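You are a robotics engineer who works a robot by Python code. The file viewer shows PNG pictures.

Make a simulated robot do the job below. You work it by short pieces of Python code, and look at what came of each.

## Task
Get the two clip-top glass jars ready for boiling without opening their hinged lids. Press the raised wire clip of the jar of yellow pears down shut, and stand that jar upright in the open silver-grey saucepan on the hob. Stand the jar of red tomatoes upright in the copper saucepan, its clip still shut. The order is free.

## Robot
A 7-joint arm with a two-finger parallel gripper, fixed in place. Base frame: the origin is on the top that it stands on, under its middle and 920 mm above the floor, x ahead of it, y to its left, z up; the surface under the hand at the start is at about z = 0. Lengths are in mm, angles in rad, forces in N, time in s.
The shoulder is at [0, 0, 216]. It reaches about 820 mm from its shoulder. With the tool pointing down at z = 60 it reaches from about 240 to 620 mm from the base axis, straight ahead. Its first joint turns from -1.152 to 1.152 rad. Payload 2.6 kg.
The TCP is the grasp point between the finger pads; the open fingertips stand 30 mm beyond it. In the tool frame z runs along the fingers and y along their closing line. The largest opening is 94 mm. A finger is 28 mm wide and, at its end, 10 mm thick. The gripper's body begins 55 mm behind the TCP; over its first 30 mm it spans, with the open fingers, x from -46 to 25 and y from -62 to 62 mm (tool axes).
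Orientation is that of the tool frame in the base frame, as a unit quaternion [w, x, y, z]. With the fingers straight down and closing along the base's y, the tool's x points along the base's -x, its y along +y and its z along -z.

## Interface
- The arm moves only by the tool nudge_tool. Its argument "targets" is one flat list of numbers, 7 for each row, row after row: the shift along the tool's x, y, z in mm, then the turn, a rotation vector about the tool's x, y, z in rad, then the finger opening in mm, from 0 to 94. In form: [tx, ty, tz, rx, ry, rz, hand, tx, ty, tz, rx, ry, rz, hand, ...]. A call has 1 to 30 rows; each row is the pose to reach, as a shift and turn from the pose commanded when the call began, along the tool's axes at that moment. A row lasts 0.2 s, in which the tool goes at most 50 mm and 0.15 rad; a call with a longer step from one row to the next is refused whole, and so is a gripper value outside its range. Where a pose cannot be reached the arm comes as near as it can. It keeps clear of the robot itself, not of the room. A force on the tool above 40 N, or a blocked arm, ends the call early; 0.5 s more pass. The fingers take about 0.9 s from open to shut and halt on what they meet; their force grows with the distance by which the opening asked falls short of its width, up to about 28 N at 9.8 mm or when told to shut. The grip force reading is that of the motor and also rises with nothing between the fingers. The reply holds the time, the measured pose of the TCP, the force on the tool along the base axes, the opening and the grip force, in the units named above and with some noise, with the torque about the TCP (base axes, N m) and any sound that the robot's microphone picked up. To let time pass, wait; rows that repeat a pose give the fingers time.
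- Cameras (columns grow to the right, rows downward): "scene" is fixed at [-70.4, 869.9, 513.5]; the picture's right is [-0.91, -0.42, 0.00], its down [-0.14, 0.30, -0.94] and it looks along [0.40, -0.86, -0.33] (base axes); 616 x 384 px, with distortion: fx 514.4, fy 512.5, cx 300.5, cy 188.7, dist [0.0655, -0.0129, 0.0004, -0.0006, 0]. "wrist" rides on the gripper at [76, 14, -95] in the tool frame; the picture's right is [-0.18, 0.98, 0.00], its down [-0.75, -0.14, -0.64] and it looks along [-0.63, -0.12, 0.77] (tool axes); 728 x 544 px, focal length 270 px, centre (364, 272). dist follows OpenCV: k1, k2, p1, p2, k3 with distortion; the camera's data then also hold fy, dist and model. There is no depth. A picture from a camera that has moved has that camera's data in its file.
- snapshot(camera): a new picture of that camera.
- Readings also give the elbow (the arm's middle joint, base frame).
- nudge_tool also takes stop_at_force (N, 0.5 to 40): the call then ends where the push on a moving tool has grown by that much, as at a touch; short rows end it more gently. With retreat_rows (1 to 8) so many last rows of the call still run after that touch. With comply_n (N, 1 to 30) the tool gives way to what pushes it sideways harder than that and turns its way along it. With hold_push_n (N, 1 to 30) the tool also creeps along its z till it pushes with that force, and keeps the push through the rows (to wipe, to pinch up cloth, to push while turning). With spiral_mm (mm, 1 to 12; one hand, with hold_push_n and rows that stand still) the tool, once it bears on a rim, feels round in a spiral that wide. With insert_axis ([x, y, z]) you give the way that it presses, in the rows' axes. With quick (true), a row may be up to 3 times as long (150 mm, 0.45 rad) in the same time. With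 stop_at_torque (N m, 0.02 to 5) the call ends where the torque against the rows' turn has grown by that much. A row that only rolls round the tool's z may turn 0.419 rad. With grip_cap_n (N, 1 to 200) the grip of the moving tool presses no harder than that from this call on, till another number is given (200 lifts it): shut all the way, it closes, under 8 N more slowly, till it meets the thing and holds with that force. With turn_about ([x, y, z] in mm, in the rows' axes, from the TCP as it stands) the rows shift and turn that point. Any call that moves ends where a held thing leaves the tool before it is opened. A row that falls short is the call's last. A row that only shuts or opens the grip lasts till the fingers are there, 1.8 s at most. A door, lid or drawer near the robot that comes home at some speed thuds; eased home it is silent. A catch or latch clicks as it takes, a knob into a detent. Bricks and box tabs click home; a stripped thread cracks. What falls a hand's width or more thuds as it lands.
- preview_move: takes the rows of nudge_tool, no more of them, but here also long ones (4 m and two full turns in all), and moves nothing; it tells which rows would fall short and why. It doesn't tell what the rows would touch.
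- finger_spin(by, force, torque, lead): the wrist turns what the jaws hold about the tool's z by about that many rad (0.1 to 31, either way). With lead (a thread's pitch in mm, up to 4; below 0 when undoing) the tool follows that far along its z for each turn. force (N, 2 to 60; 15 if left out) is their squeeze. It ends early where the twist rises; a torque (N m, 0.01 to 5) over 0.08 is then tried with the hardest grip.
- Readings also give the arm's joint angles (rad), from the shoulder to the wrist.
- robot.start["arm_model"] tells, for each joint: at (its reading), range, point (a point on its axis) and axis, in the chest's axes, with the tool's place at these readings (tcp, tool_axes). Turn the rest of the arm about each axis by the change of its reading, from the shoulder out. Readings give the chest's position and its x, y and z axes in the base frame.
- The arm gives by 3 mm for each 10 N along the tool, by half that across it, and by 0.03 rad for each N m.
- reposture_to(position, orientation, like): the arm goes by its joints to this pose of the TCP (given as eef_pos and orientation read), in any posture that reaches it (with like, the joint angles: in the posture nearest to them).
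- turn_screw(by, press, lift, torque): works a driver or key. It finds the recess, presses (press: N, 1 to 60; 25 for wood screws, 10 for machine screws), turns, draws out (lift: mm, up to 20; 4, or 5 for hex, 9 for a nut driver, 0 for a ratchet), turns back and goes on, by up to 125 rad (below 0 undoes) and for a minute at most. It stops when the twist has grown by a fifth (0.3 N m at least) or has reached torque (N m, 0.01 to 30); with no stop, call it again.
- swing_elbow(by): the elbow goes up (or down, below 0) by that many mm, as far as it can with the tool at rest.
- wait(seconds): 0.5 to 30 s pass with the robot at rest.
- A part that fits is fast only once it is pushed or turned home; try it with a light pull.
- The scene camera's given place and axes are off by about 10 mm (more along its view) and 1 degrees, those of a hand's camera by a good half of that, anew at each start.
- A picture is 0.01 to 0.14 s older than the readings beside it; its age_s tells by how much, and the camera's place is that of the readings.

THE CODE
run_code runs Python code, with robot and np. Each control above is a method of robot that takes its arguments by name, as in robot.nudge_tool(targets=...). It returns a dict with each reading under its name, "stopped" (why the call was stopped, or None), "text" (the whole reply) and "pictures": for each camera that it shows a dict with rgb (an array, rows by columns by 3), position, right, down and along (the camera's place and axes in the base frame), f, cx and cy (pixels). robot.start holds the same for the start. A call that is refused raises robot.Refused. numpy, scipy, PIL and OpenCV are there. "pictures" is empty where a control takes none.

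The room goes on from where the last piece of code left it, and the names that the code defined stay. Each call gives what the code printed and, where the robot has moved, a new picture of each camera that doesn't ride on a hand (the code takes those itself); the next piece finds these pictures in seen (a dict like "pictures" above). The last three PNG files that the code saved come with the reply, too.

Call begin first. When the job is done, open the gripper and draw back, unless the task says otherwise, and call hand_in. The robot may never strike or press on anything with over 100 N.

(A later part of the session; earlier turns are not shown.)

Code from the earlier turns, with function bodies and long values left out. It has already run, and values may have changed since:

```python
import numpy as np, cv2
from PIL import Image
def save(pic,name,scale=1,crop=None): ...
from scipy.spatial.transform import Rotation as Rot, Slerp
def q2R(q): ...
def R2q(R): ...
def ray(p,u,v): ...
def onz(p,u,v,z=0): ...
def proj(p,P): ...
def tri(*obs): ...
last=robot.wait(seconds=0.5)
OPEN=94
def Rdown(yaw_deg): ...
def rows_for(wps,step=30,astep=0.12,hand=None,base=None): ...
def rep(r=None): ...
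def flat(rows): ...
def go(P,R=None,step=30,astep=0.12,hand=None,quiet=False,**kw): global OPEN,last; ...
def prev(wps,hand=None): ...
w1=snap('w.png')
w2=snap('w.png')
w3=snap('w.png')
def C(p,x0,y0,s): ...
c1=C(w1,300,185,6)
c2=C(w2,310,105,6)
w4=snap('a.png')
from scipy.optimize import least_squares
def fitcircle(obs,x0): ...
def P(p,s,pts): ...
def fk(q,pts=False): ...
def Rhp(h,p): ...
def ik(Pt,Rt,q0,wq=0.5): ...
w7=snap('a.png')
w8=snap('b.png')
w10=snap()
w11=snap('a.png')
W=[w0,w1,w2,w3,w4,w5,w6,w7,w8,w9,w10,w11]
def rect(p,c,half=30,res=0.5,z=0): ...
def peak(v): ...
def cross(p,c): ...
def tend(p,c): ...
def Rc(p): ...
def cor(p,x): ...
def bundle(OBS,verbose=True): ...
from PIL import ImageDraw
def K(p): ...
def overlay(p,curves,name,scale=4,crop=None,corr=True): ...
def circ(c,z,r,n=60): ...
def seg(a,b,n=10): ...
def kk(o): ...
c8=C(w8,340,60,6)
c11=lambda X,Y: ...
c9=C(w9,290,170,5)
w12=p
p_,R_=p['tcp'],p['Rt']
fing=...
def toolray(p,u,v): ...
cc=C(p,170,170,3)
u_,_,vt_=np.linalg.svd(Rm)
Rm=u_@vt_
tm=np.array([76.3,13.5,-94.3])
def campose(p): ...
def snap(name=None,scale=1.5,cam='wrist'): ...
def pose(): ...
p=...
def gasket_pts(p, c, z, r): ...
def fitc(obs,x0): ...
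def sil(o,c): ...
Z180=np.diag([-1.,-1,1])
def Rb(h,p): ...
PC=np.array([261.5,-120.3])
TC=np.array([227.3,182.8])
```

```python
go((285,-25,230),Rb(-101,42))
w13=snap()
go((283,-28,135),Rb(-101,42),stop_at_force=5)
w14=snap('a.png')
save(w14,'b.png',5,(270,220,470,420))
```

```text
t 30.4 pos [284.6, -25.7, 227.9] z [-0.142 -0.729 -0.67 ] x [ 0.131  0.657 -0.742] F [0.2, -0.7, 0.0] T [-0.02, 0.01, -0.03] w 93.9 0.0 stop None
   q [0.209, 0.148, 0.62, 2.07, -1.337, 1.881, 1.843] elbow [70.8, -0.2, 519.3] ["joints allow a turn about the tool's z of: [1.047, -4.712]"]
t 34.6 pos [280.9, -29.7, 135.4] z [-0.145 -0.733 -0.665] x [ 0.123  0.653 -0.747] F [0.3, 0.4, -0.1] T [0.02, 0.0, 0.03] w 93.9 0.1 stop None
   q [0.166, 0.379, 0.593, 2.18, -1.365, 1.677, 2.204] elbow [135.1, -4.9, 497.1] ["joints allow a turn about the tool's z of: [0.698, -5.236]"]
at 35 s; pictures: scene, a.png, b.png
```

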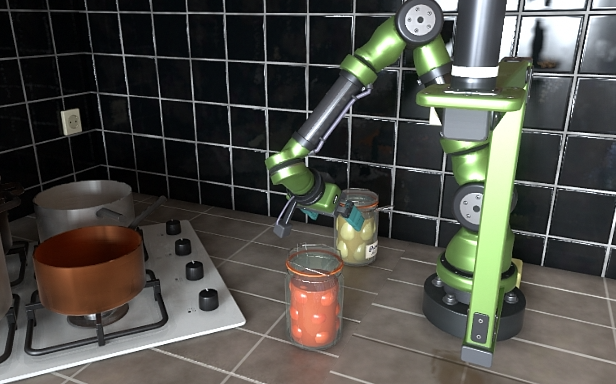

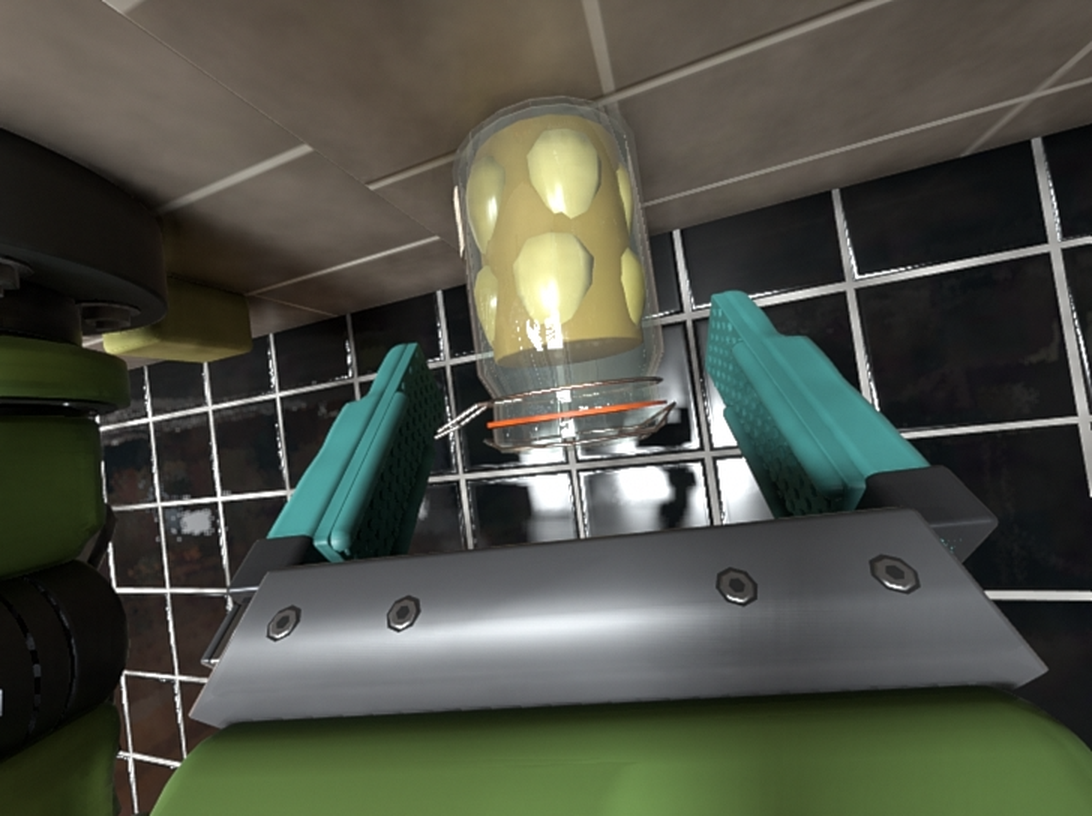

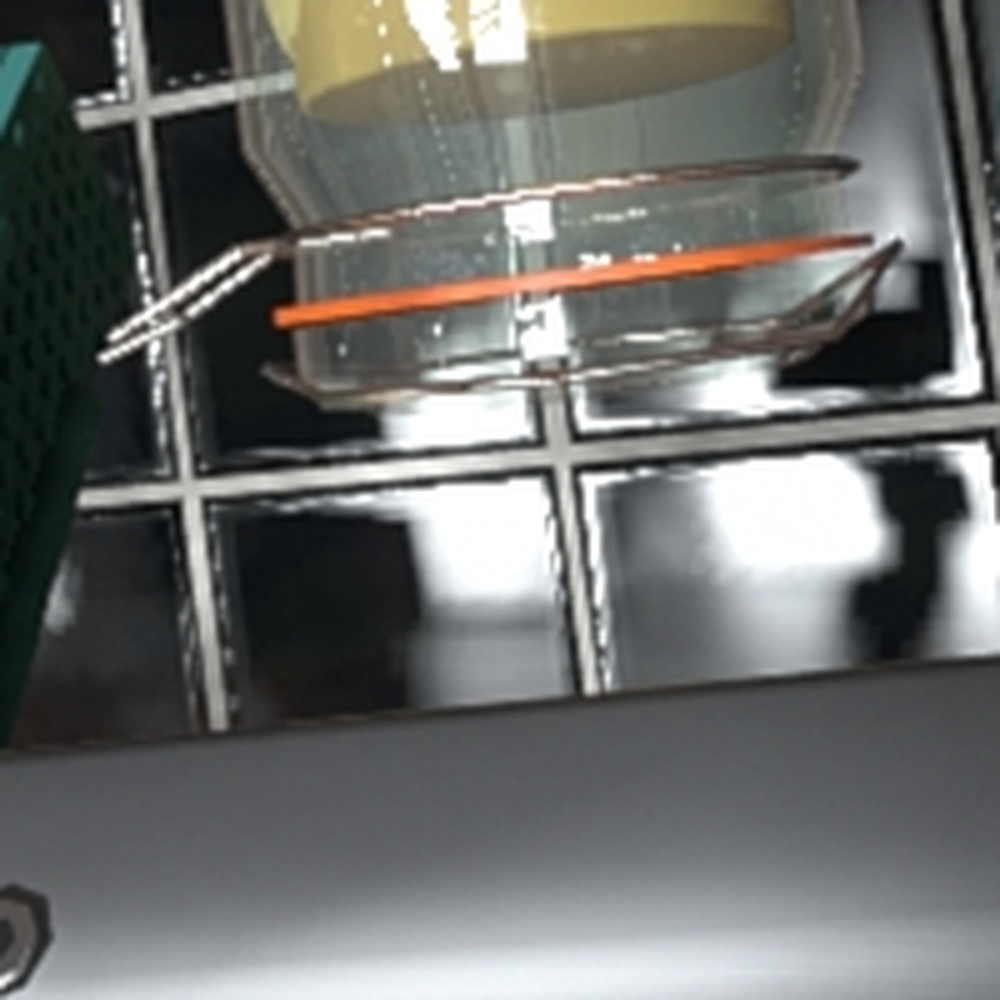

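```python
def side(p,c,dirn,name,rng=(-100,70),zr=(-10,175),res=0.16,grid=True):
    pk=K(p);dirn=np.array(dirn,float);dirn/=np.linalg.norm(dirn)
    a=np.arange(rng[0],rng[1],res);z=np.arange(zr[1],zr[0],-res);A,Z=np.meshgrid(a,z)
    Pw=np.stack([c[0]+A.ravel()*dirn[0],c[1]+A.ravel()*dirn[1],Z.ravel()],1)
    uv=proj(pk,Pw).astype(np.float32).reshape(*A.shape,2)
    im=cv2.remap(np.ascontiguousarray(p['rgb']).astype(np.uint8),uv[...,0].copy(),uv[...,1].copy(),cv2.INTER_CUBIC)
    im=Image.fromarray((255*(im/255.)**0.7).astype(np.uint8));d=ImageDraw.Draw(im)
    if grid:
        for x in range(int(np.ceil(rng[0]/10))*10,int(rng[1]),10):
            d.text(((x-rng[0])/res-6,2),str(x),fill=(255,255,0))
            for zz in range(int(np.ceil(zr[0]/10))*10,int(zr[1]),10):
                X,Y=(x-rng[0])/res,(zr[1]-zz)/res;d.ellipse([X-1,Y-1,X+1,Y+1],fill=(0,255,255));d.text((2,Y-5),str(zz),fill=(255,255,0))
    im.save(name)
v=PC-K(w14)['position'][:2];print(K(w14)['position'],np.linalg.norm(v),np.degrees(np.arctan2(v[1],v[0])))
side(w14,PC,(-v[1],v[0]),'a.png')
```

```text
[311.644  84.226 137.243] 210.58286401088654 -103.77571744596882
at 35 s; pictures: a.png
```

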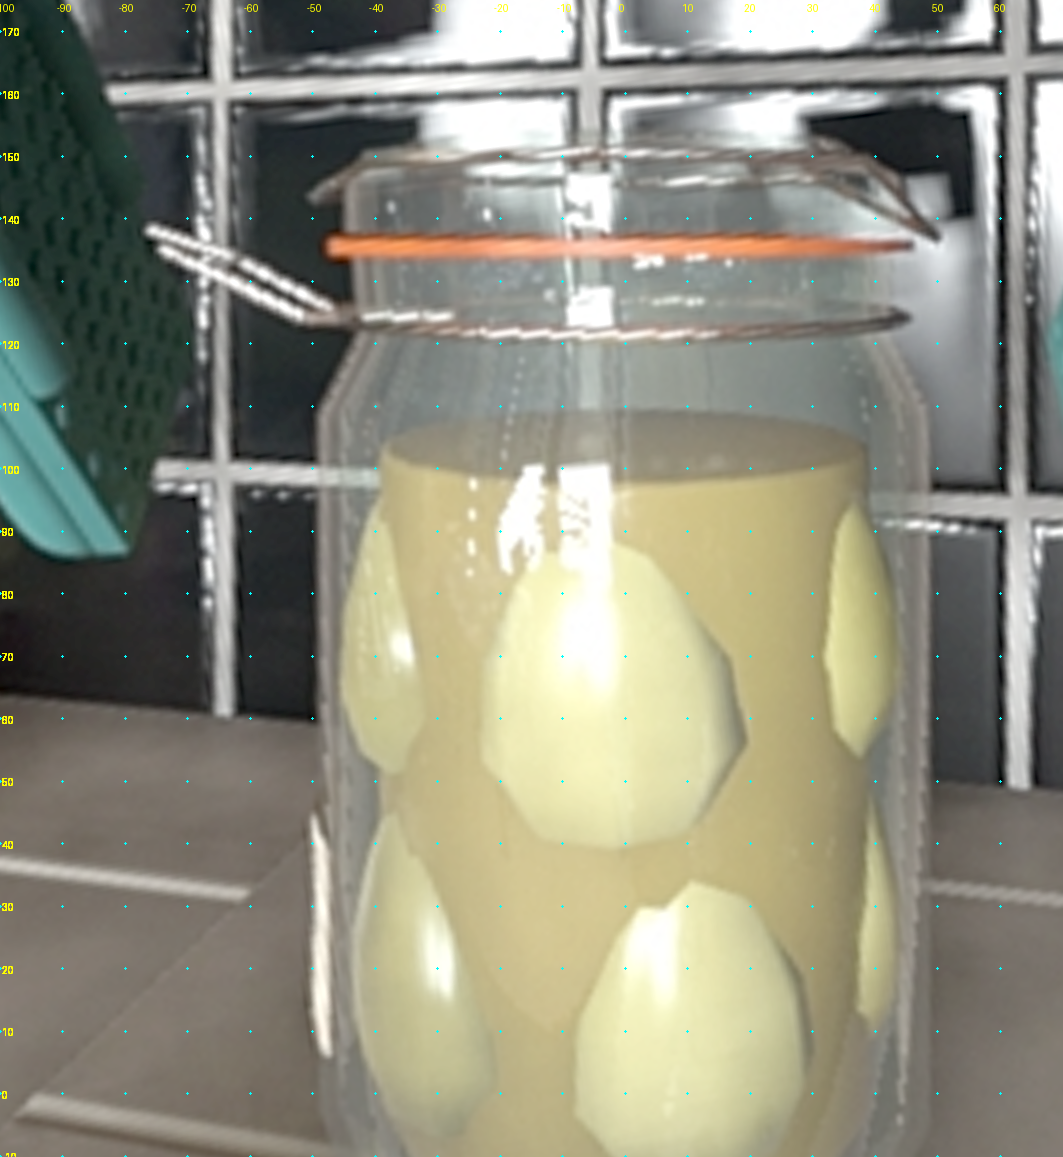

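```python
go((283,-28,235),Rb(-101,42),quiet=True)
go((270,-50,250),Rdown(-80),quiet=True)
LD=np.radians(169);ld=np.array([np.cos(LD),np.sin(LD)])
def LP(r,ztip,t=0): return np.r_[PC+r*ld+t*np.array([-ld[1],ld[0]]),ztip+30]
RL=Rdown(-11)
prev([(LP(84,200),RL),(LP(84,120),RL),(LP(66,92),RL)],hand=4)
go(LP(60,215),RL)
w15=snap('a.png')
```

```text
6 every row is in reach
t 40.5 pos [200.2, -109.2, 243.1] z [-0.002  0.002 -1.   ] x [-0.981  0.193  0.002] F [0.5, 0.1, -0.3] T [0.03, 0.0, -0.01] w 93.9 0.0 stop None
   q [0.335, -0.328, -0.126, 2.231, -0.468, 1.471, -0.67] elbow [-70.8, 20.2, 518.8] ["joints allow a turn about the tool's z of: [3.84, -2.967]"]
at 40 s; pictures: scene, a.png
```

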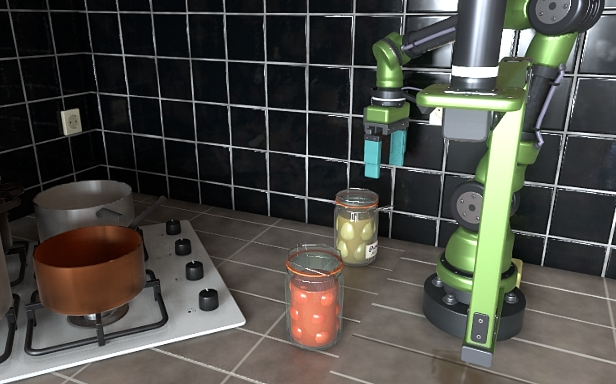

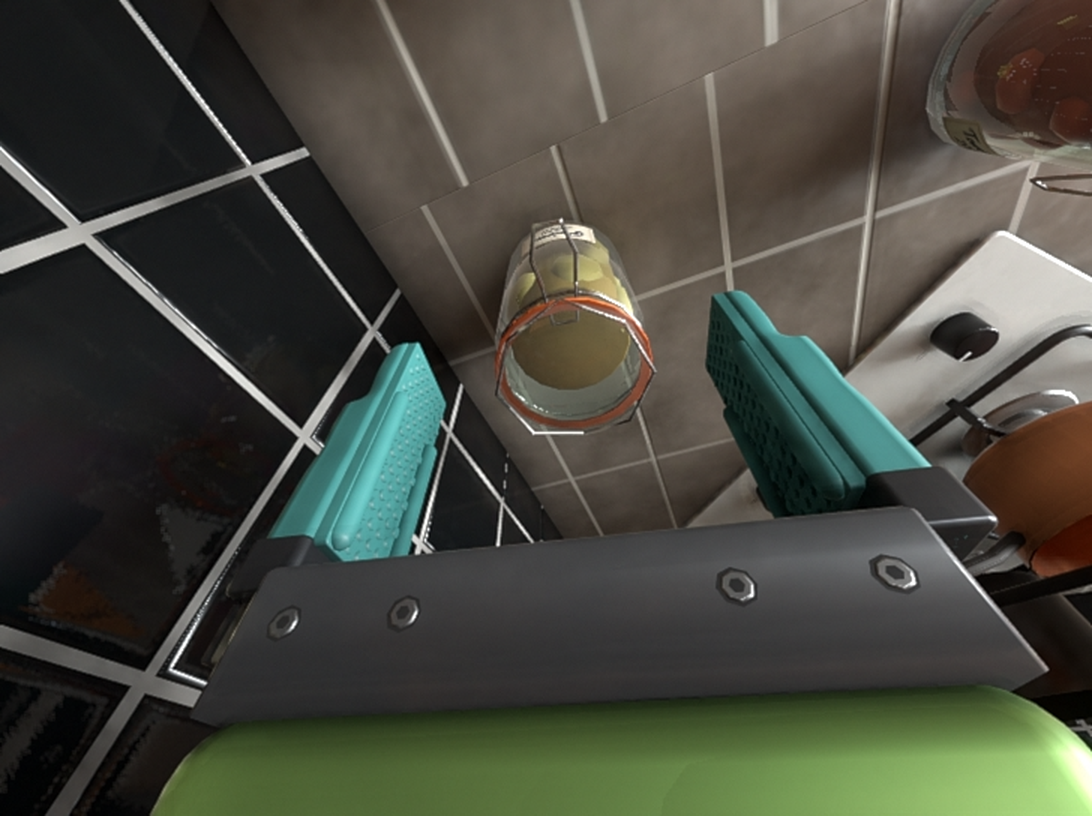

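```python
go(LP(84,170),RL,stop_at_force=5)
w16=snap('a.png')
cr=(310,160,450,330)
Lv=[[np.r_[PC+r*ld+t*np.array([-ld[1],ld[0]]),z] for r,t,z in [(83.8,6,141),(83.8,-6,141),(66,11,133),(66,-11,133),(48,7.5,124),(48,-7.5,124)]],circ(PC,136,45.8)]
overlay(w16,Lv,'b.png',6,(310,170,460,350))
print(w16['tcp'],LP(84,170))
print(fitc(sum([gasket_pts(p,(261,-120),137,45) for p in (w1,w2,w3,w4,w15,w16)],[]),[261,-120,140,45]))
```

```text
t 42.9 pos [176.7, -105.9, 199.7] z [-0.004  0.002 -1.   ] x [-0.981  0.195  0.004] F [0.3, -0.1, 0.1] T [0.0, -0.01, 0.01] w 93.9 0.0 stop None
   q [0.347, -0.356, -0.15, 2.396, -0.421, 1.299, -0.628] elbow [-78.9, 25.1, 519.0] ["joints allow a turn about the tool's z of: [3.84, -2.967]"]
[ 178.27  -104.384  199.836] [ 179.043 -104.272  200.   ]
(array([ 261.353, -121.878,  136.642,   45.683]), np.float64(1.0088302258620991), 415)
at 43 s; pictures: scene, a.png, b.png
```

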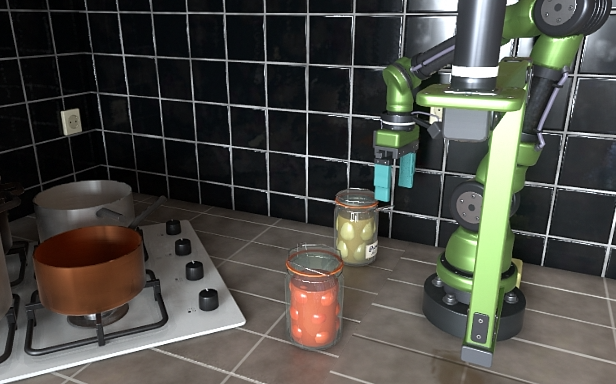

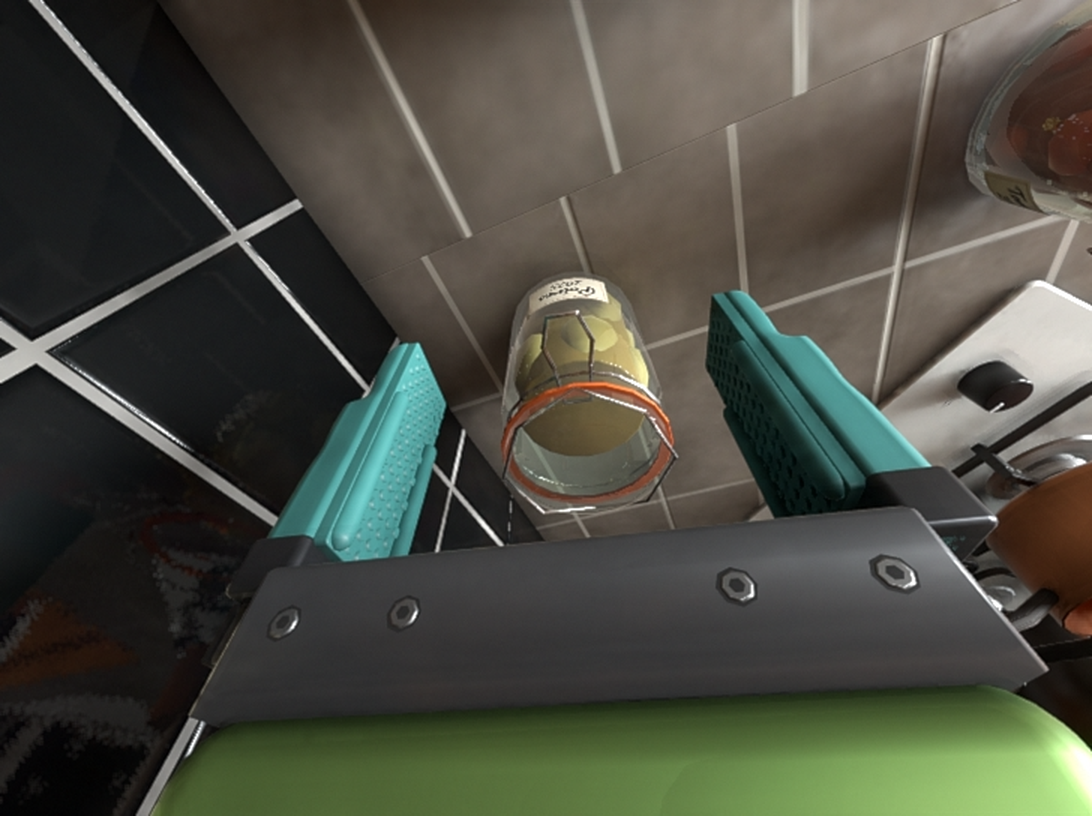

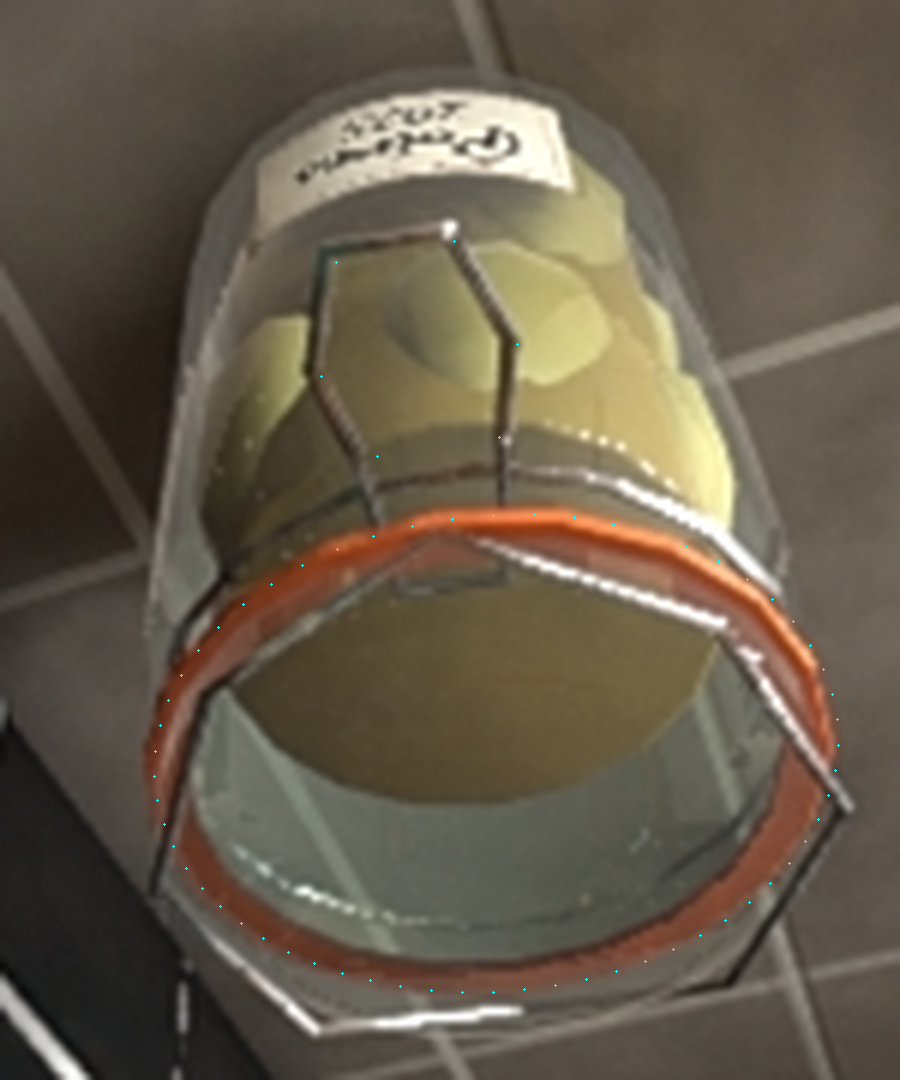

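```python
PC=np.array([261.2,-121.3])
def grip(wd,n=1,**kw):
    global last,OPEN
    OPEN=wd;last=robot.nudge_tool(targets=flat([[0,0,0,0,0,0,wd]]*n),**kw);rep()
def where():
    p,R=pose();d=p[:2]-PC;print('   r',round(d@ld,1),'t',round(d@np.array([-ld[1],ld[0]]),1),'ztip',round(p[2]-30,1),'F',last['force'],'stop',last['stopped'],[l for l in last['text'].split('\n') if 'sound' in l or 'click' in l or 'hear' in l])
grip(4,2)
go(LP(84,148),RL,stop_at_force=4,quiet=True);where()
for z in (141,134,127,120):
    go(LP(84,z),RL,step=4,stop_at_force=6,quiet=True);where()
    if last['stopped']: break
w17=snap('a.png')
```

```text
t 44.3 pos [176.3, -105.9, 199.5] z [ 0.005 -0.009 -1.   ] x [-0.982  0.187 -0.007] F [-0.1, -0.3, -0.6] T [0.03, 0.02, -0.01] w 3.2 0.0 stop None
   q [0.347, -0.363, -0.147, 2.402, -0.424, 1.292, -0.628] elbow [-79.3, 27.3, 513.1] ['mean force: [0.08, -0.25, 0.17]', "joints allow a turn about the tool's z of: [3.84, -2.967]"]
   r 84.0 t -2.2 ztip 144.7 F [-0.2, -0.7, 0.0] stop None []
   r 83.6 t 1.4 ztip 143.1 F [0.3, -0.5, 0.0] stop None []
   r 84.4 t -0.1 ztip 132.3 F [0.2, 0.2, 0.4] stop None []
   r 84.1 t -0.7 ztip 127.4 F [-0.2, -0.7, -0.8] stop None []
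   r 83.5 t 0.2 ztip 120.1 F [0.3, -0.6, -0.5] stop None []
at 49 s; pictures: scene, a.png
```

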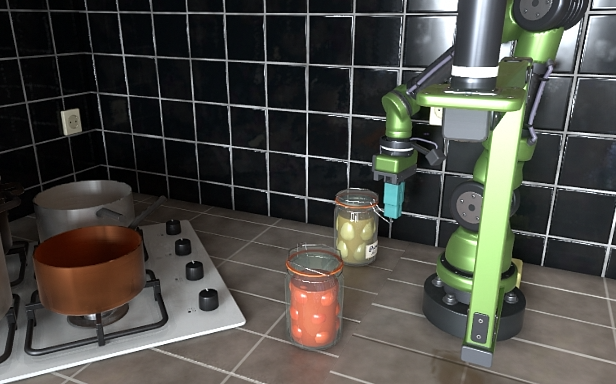

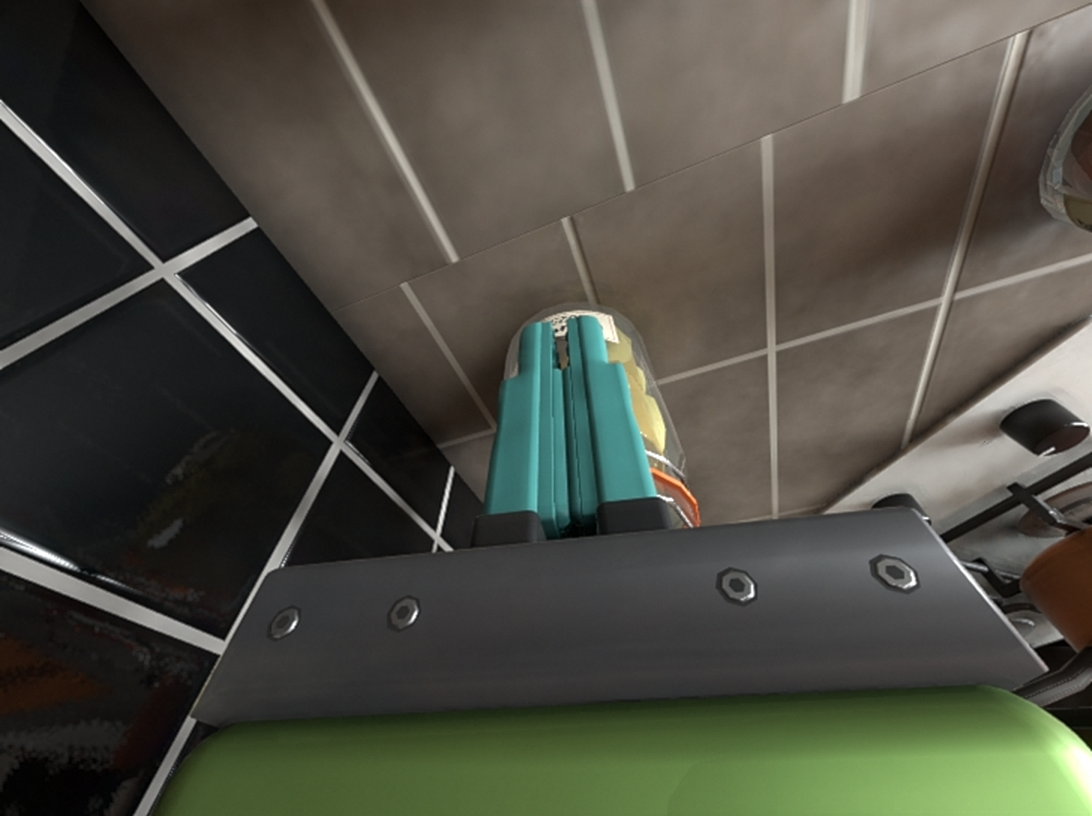

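```python
CMD=[LP(84,120),RL]
def meas():
    p=snap();return p['tcp'],p['Rt']
def pose(): return CMD[0].copy(),CMD[1].copy()
def resync():
    ps=[];Rs=[]
    for i in range(2):
        robot.wait(seconds=0.5);p,R=meas();ps.append(p);Rs.append(R)
    CMD[0]=np.mean(ps,0);CMD[1]=Rot.from_matrix(Rs).mean().as_matrix()
def path(wps,step=30,astep=0.12,hand=None,quiet=False,**kw):
    global last,OPEN
    if hand is not None: OPEN=hand
    rows=rows_for(wps,step,astep);p0,R0=pose()
    poses=[(p0+R0@np.array(r[:3]),R0@Rot.from_rotvec(r[3:6]).as_matrix()) for r in rows]
    for i in range(0,len(poses),30):
        pb,Rb_=pose();ch=poses[i:i+30]
        rr=[list(Rb_.T@(p-pb))+list(Rot.from_matrix(Rb_.T@R).as_rotvec())+[OPEN] for p,R in ch]
        last=robot.nudge_tool(targets=flat(rr),**kw)
        if last['stopped'] or 'out of reach' in last['text'] or 'short' in last['text']:
            resync();print('!! stopped/short');quiet=False;break
        CMD[0],CMD[1]=ch[-1]
    if not quiet: rep()
    return last
def go(P,R=None,**kw): return path([(P,R)],**kw)
def where():
    p,R=meas();d=p[:2]-PC;print('   r',round(d@ld,1),'t',round(d@np.array([-ld[1],ld[0]]),1),'ztip',round(p[2]-30,1),'F',last['force'],'stop',last['stopped'],last['text'].split('\n')[12:])
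sA=snap(cam='scene')
for r_,z in ((84,114),(83,108),(81,103)):
    go(LP(r_,z),RL,step=4,stop_at_force=6,quiet=True);where()
    if last['stopped']: break
sB=snap(cam='scene')
Image.fromarray(np.hstack([cv2.resize(np.ascontiguousarray(s['rgb'][170:275,325:415]),None,fx=7,fy=7,interpolation=cv2.INTER_CUBIC) for s in (sA,sB)])).save('a.png')
```

```text
r 84.9 t -0.0 ztip 115.6 F [-0.7, 0.5, 0.3] stop None []
   r 82.5 t 0.8 ztip 109.7 F [-1.1, 0.6, -0.3] stop None []
   r 79.8 t 1.1 ztip 104.3 F [0.0, -0.7, 0.5] stop None []
at 51 s; pictures: scene, a.png
```

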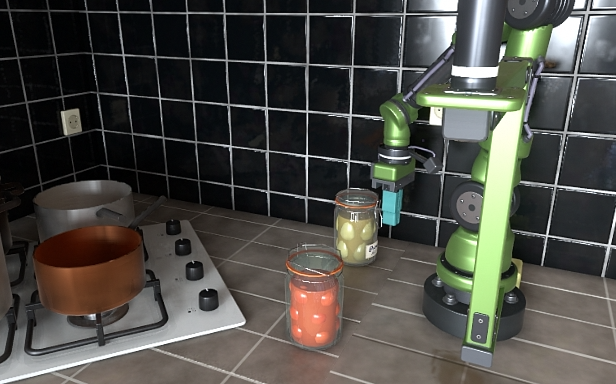

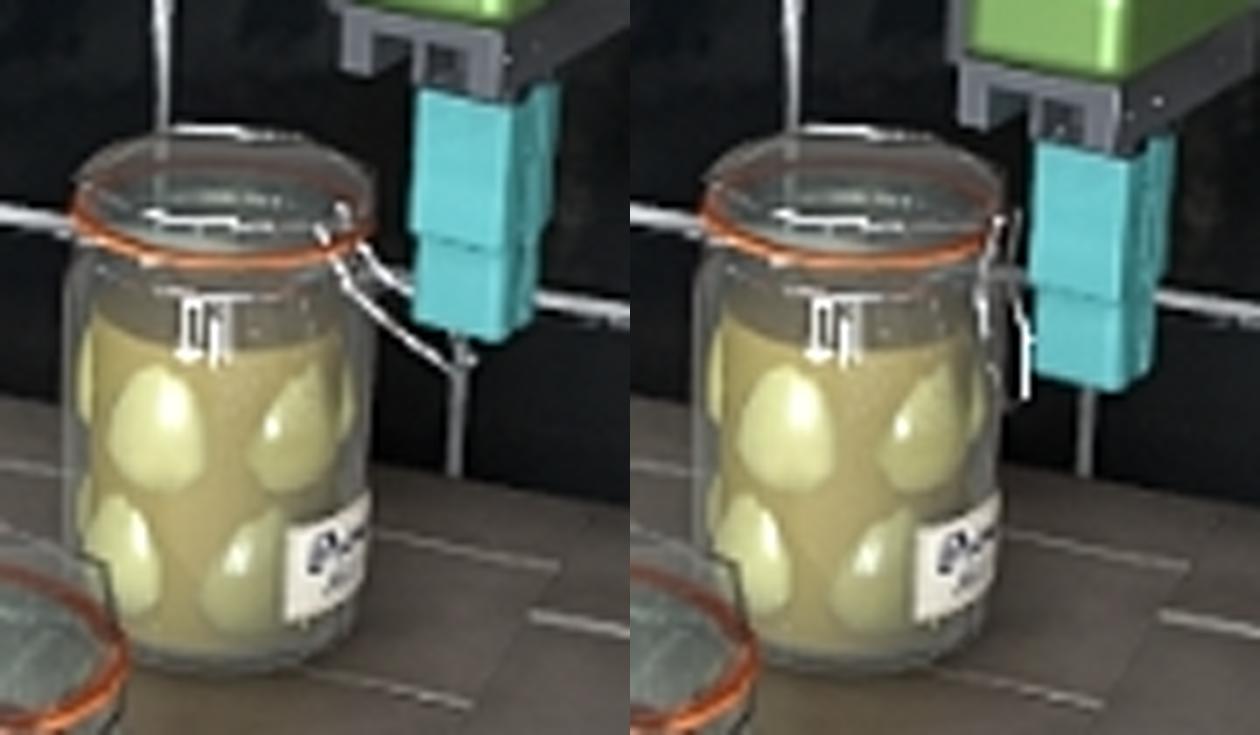

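```python
print(last['text'])
go(LP(86,175),RL,quiet=True)
grip(94)
w18=snap()
save(w18,'b.png',6,(310,170,460,350))
go((240,-70,250),Rdown(-80),quiet=True)
go((285,-25,230),Rb(-101,42),quiet=True)
go((283,-28,140),Rb(-101,42),stop_at_force=5)
w19=snap()
v=PC-K(w19)['position'][:2]
side(w19,PC,(-v[1],v[0]),'a.png',zr=(40,170))
```

```text
time_s: 51.5
eef_pos: [182.2, -107.9, 132.4]
orientation: [0.002, 0.093, 0.996, 0.003]
force: [0.0, -0.7, 0.5]
torque: [-0.04, -0.02, 0.03]
width: 3.2
grip_force: 0.1
joint angles: [0.342, -0.202, -0.182, 2.525, -0.293, 0.949, -0.559]
elbow: [-37.6, 4.7, 525.1]
joints allow a turn about the tool's z of: [3.665, -3.142]
chest position: [-0.4, 0.5, 216.0]
chest axes: [[1.0, 0.0, 0.0], [0.0, 1.0, 0.0], [0.0, 0.0, 1.0]]
t 53.9 pos [175.2, -106.9, 205.1] z [ 0.007  0.005 -1.   ] x [-0.983  0.185 -0.005] F [0.0, 0.3, -1.0] T [0.03, 0.02, 0.01] w 94.0 0.2 stop None
   q [0.344, -0.374, -0.164, 2.391, -0.428, 1.318, -0.656] elbow [-85.1, 25.5, 513.9] ['mean force: [-0.15, 0.03, 0.0]', "joints allow a turn about the tool's z of: [3.84, -2.967]"]
t 62.6 pos [281.4, -29.9, 141.1] z [-0.137 -0.728 -0.671] x [ 0.132  0.658 -0.741] F [0.2, 0.3, 0.0] T [-0.02, 0.03, -0.05] w 94.0 0.1 stop None
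   q [0.319, 0.398, 0.77, 2.183, -1.428, 1.742, 2.206] elbow [135.9, -24.5, 495.1] ["joints allow a turn about the tool's z of: [0.698, -5.061]"]
at 63 s; pictures: scene, b.png, a.png
```

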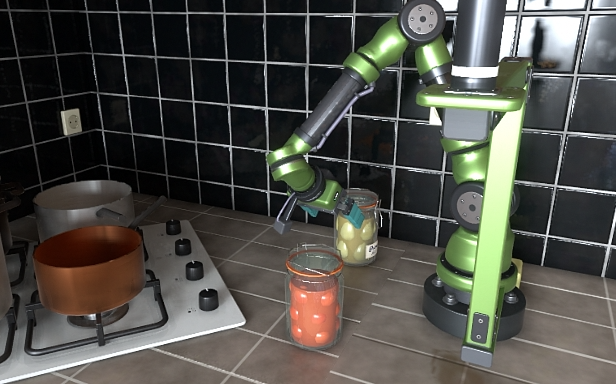

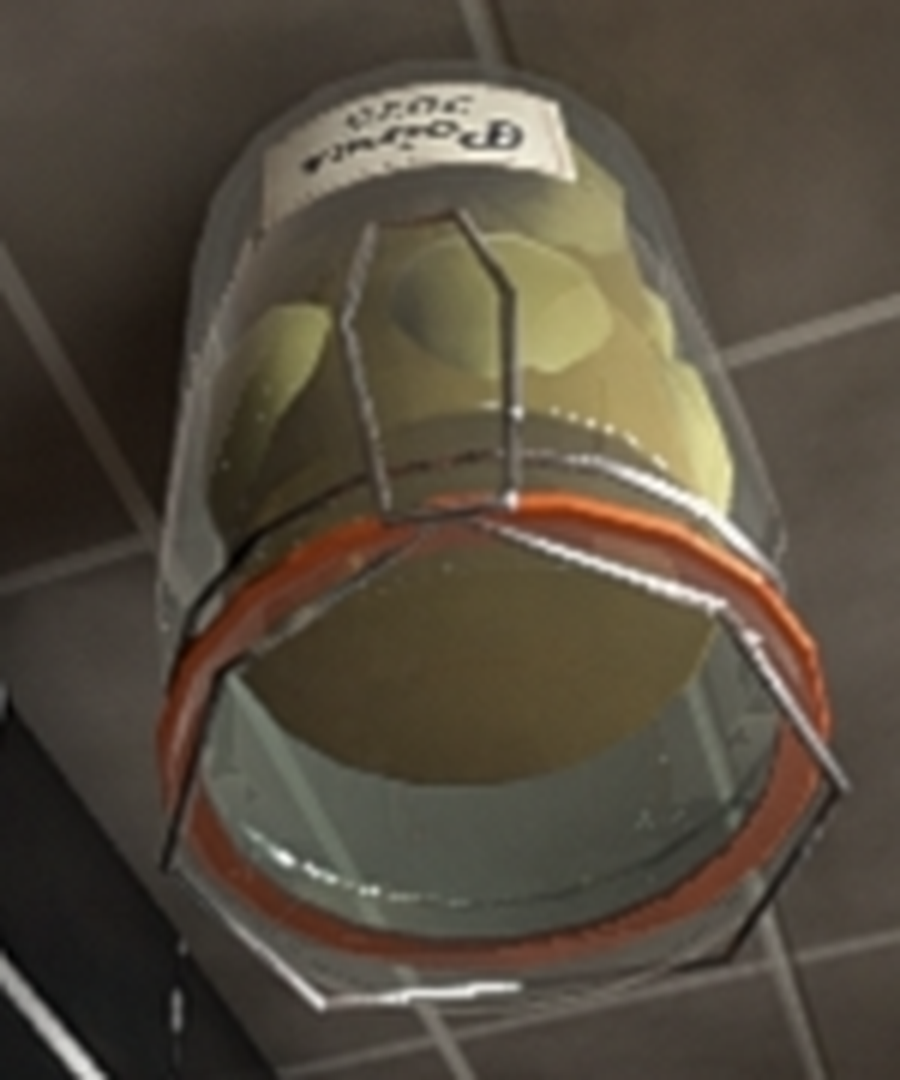

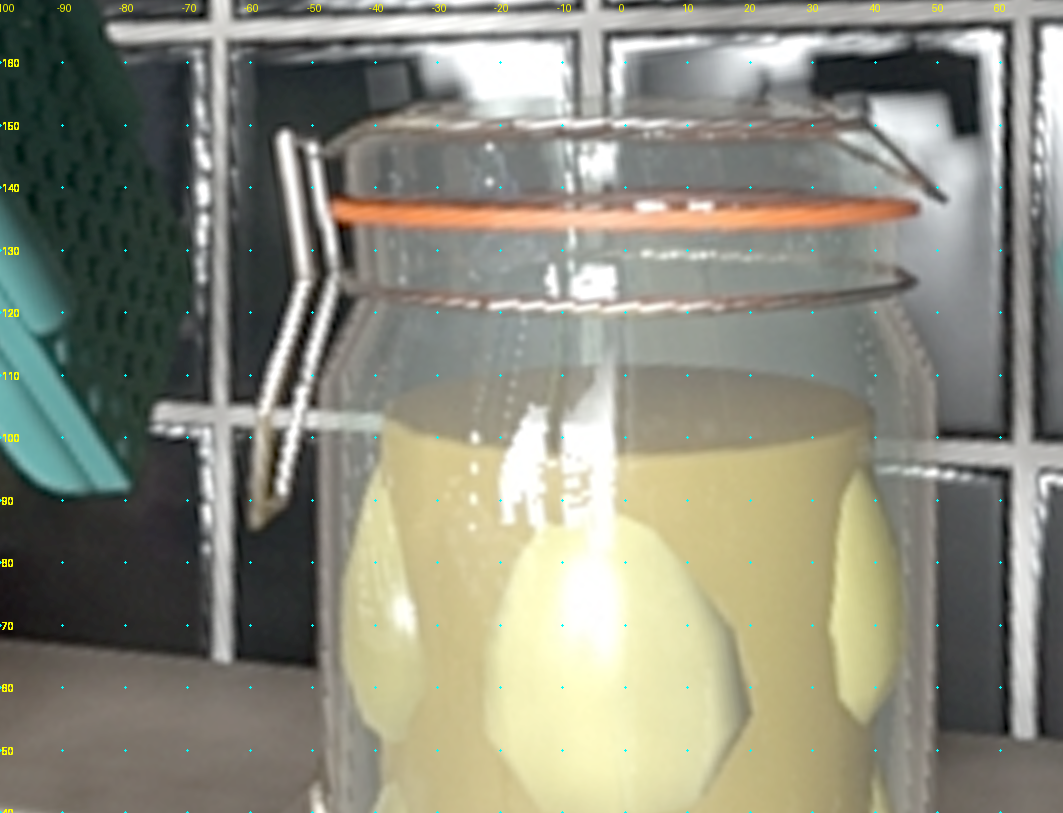

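```python
c11=C(w11,280,40,6)
T=dict(tipA=[c8(135,185),c9(668,300)],tipB=[c8(210,115),c9(738,272)],midA=[c8(122,262),c9(657,385)],midB=[c8(265,120),c9(800,335)],topA=[c8(160,332),c9(745,575),c11(190,875)],topB=[c8(297,215),c9(852,538),c11(118,800)])
print(fitc(sum([gasket_pts(p,(227,183),136,45) for p in (w7,w8,w10,w11,w12)],[]),[227,184,140,45]))
for k,v in T.items():
    X,e=tri(*kk(v));d=X[:2]-TC;print(k,X,e,np.linalg.norm(d),np.degrees(np.arctan2(d[1],d[0])))
c18=C(w18,310,170,6)
def sidept(p,c,a,z):
    v=c-K(p)['position'][:2];dn=np.array([-v[1],v[0]])/np.linalg.norm(v);u,vv=proj(K(p),np.r_[c+a*dn,z])[0];return p,u,vv
for k,v in dict(tipN=[c18(458,212),sidept(w19,PC,-59,86)],tipF=[c18(375,226),sidept(w19,PC,-55,91)],topN=[c18(513,500),sidept(w19,PC,-54.5,149)],topF=[c18(389,515),sidept(w19,PC,-50,147)]).items():
    X,e=tri(*kk(v));d=X[:2]-PC;print(k,X,e,np.linalg.norm(d),np.degrees(np.arctan2(d[1],d[0])))
```

```text
(array([227.331, 182.883, 135.489,  45.523]), np.float64(1.3584310318364414), 267)
tipA [274.265 147.639  86.751] [0.2, 0.2] 58.66910297435649 -36.8207766175985
tipB [266.185 138.994  85.631] [0.2, 0.2] 58.574735164675246 -48.406134916985465
midA [274.979 154.056 102.698] [0.2, 0.2] 55.67307605716453 -31.084442765931232
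midB [260.638 136.944 103.572] [0.2, 0.2] 56.69365228119811 -53.98184224668484
topA [270.952 152.728 146.596] [0.4, 0.5, 0.8] 53.007660265507816 -34.56358393751607
topB [260.994 141.711 146.211] [2.2, 0.6, 2.2] 53.13768408150005 -50.64725417749619
tipN [ 205.31  -105.368   86.782] [0.3, 0.3] 58.11620776667989 164.08957867403385
tipF [ 202.864 -116.9     88.43 ] [0.2, 0.2] 58.50204287555638 175.68714064582812
topN [ 209.913 -104.786  148.791] [0.3, 0.3] 53.87972993556089 162.15184382865155
topF [ 207.883 -118.609  147.074] [0.1, 0.1] 53.38460999435452 177.11098209072244
at 63 s; pictures: none, as the robot has not moved
```

```python
go((285,-25,235),Rb(-101,42),quiet=True)
go((350,0,310),Rdown(-110),quiet=True)
prev([((450,50,340),Rhp(25,75)),((600,150,360),Rhp(20,50)),((700,130,340),Rhp(15,35))])
go((450,50,340),Rhp(25,75))
go((600,150,360),Rhp(20,50))
w20=snap('a.png')
```

```text
7 every row is in reach
t 67.7 pos [450.8, 47.9, 340.8] z [ 0.232  0.117 -0.966] x [0.873 0.412 0.26 ] F [-0.1, 1.1, -0.2] T [-0.01, -0.01, 0.02] w 94.0 0.1 stop None
   q [0.443, 0.253, 0.639, 1.377, -0.532, 1.557, 2.414] elbow [95.4, -24.4, 509.9] ["joints allow a turn about the tool's z of: [0.524, -5.76]"]
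t 69.5 pos [597.0, 151.1, 362.0] z [ 0.604  0.223 -0.765] x [0.719 0.262 0.644] F [0.0, 0.3, 0.4] T [-0.01, 0.05, 0.03] w 94.0 0.0 stop None
   q [0.105, 0.583, 0.604, 0.986, -0.651, 1.119, 2.885] elbow [189.1, -2.9, 461.7] ["joints allow a turn about the tool's z of: [0.175, -5.934]"]
at 70 s; pictures: scene, a.png
```

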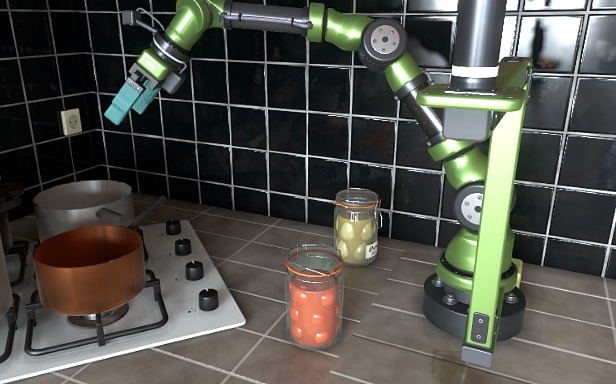

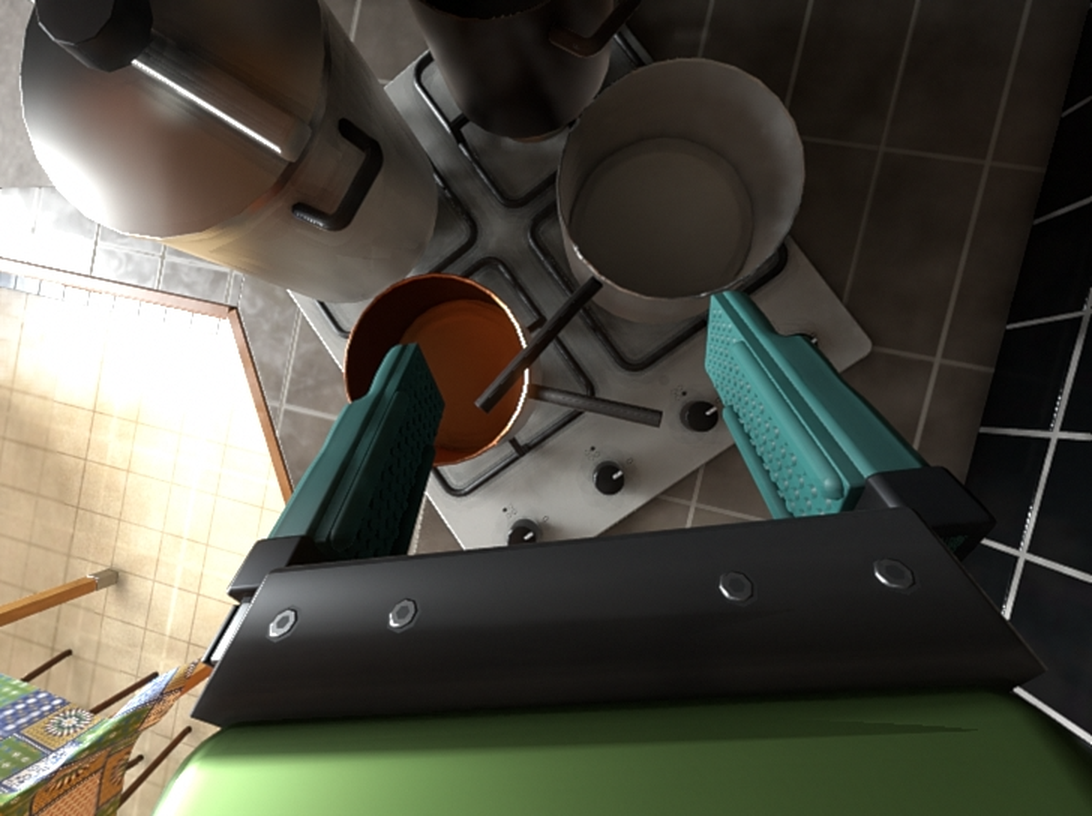

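```python
go((520,220,350),Rhp(32,55))
w21=snap('a.png')
go((500,150,280),Rhp(30,40))
w22=snap('b.png')
go((680,60,330),Rhp(15,40))
w23=snap('c.png')
```

```text
t 70.8 pos [517.4, 218.2, 351.5] z [ 0.488  0.313 -0.815] x [0.688 0.436 0.58 ] F [0.2, -0.5, 0.0] T [-0.03, 0.03, -0.02] w 94.0 0.0 stop None
   q [0.096, 0.431, 0.686, 1.23, -0.555, 1.115, 2.813] elbow [148.3, 5.0, 489.0] ["joints allow a turn about the tool's z of: [0.175, -5.934]"]
t 72.1 pos [497.1, 149.0, 283.6] z [ 0.665  0.387 -0.639] x [0.553 0.32  0.769] F [-0.4, 0.4, -0.3] T [0.01, -0.02, -0.01] w 94.0 0.1 stop None
   q [0.628, 0.26, 0.949, 1.843, 0.021, 0.342, 2.651] elbow [93.8, -36.3, 510.0] ["joints allow a turn about the tool's z of: [0.698, -6.283]"]
t 74.2 pos [679.1, 58.7, 334.0] z [ 0.739  0.203 -0.642] x [0.62  0.168 0.766] F [0.2, -0.2, -0.9] T [0.01, -0.04, -0.02] w 94.0 0.1 stop None
   q [0.157, 0.728, 0.415, 0.873, -0.36, 0.836, 2.756] elbow [221.9, -27.7, 431.7] ["joints allow a turn about the tool's z of: [0.524, -5.934]"]
at 74 s; pictures: scene, a.png, b.png, c.png
```

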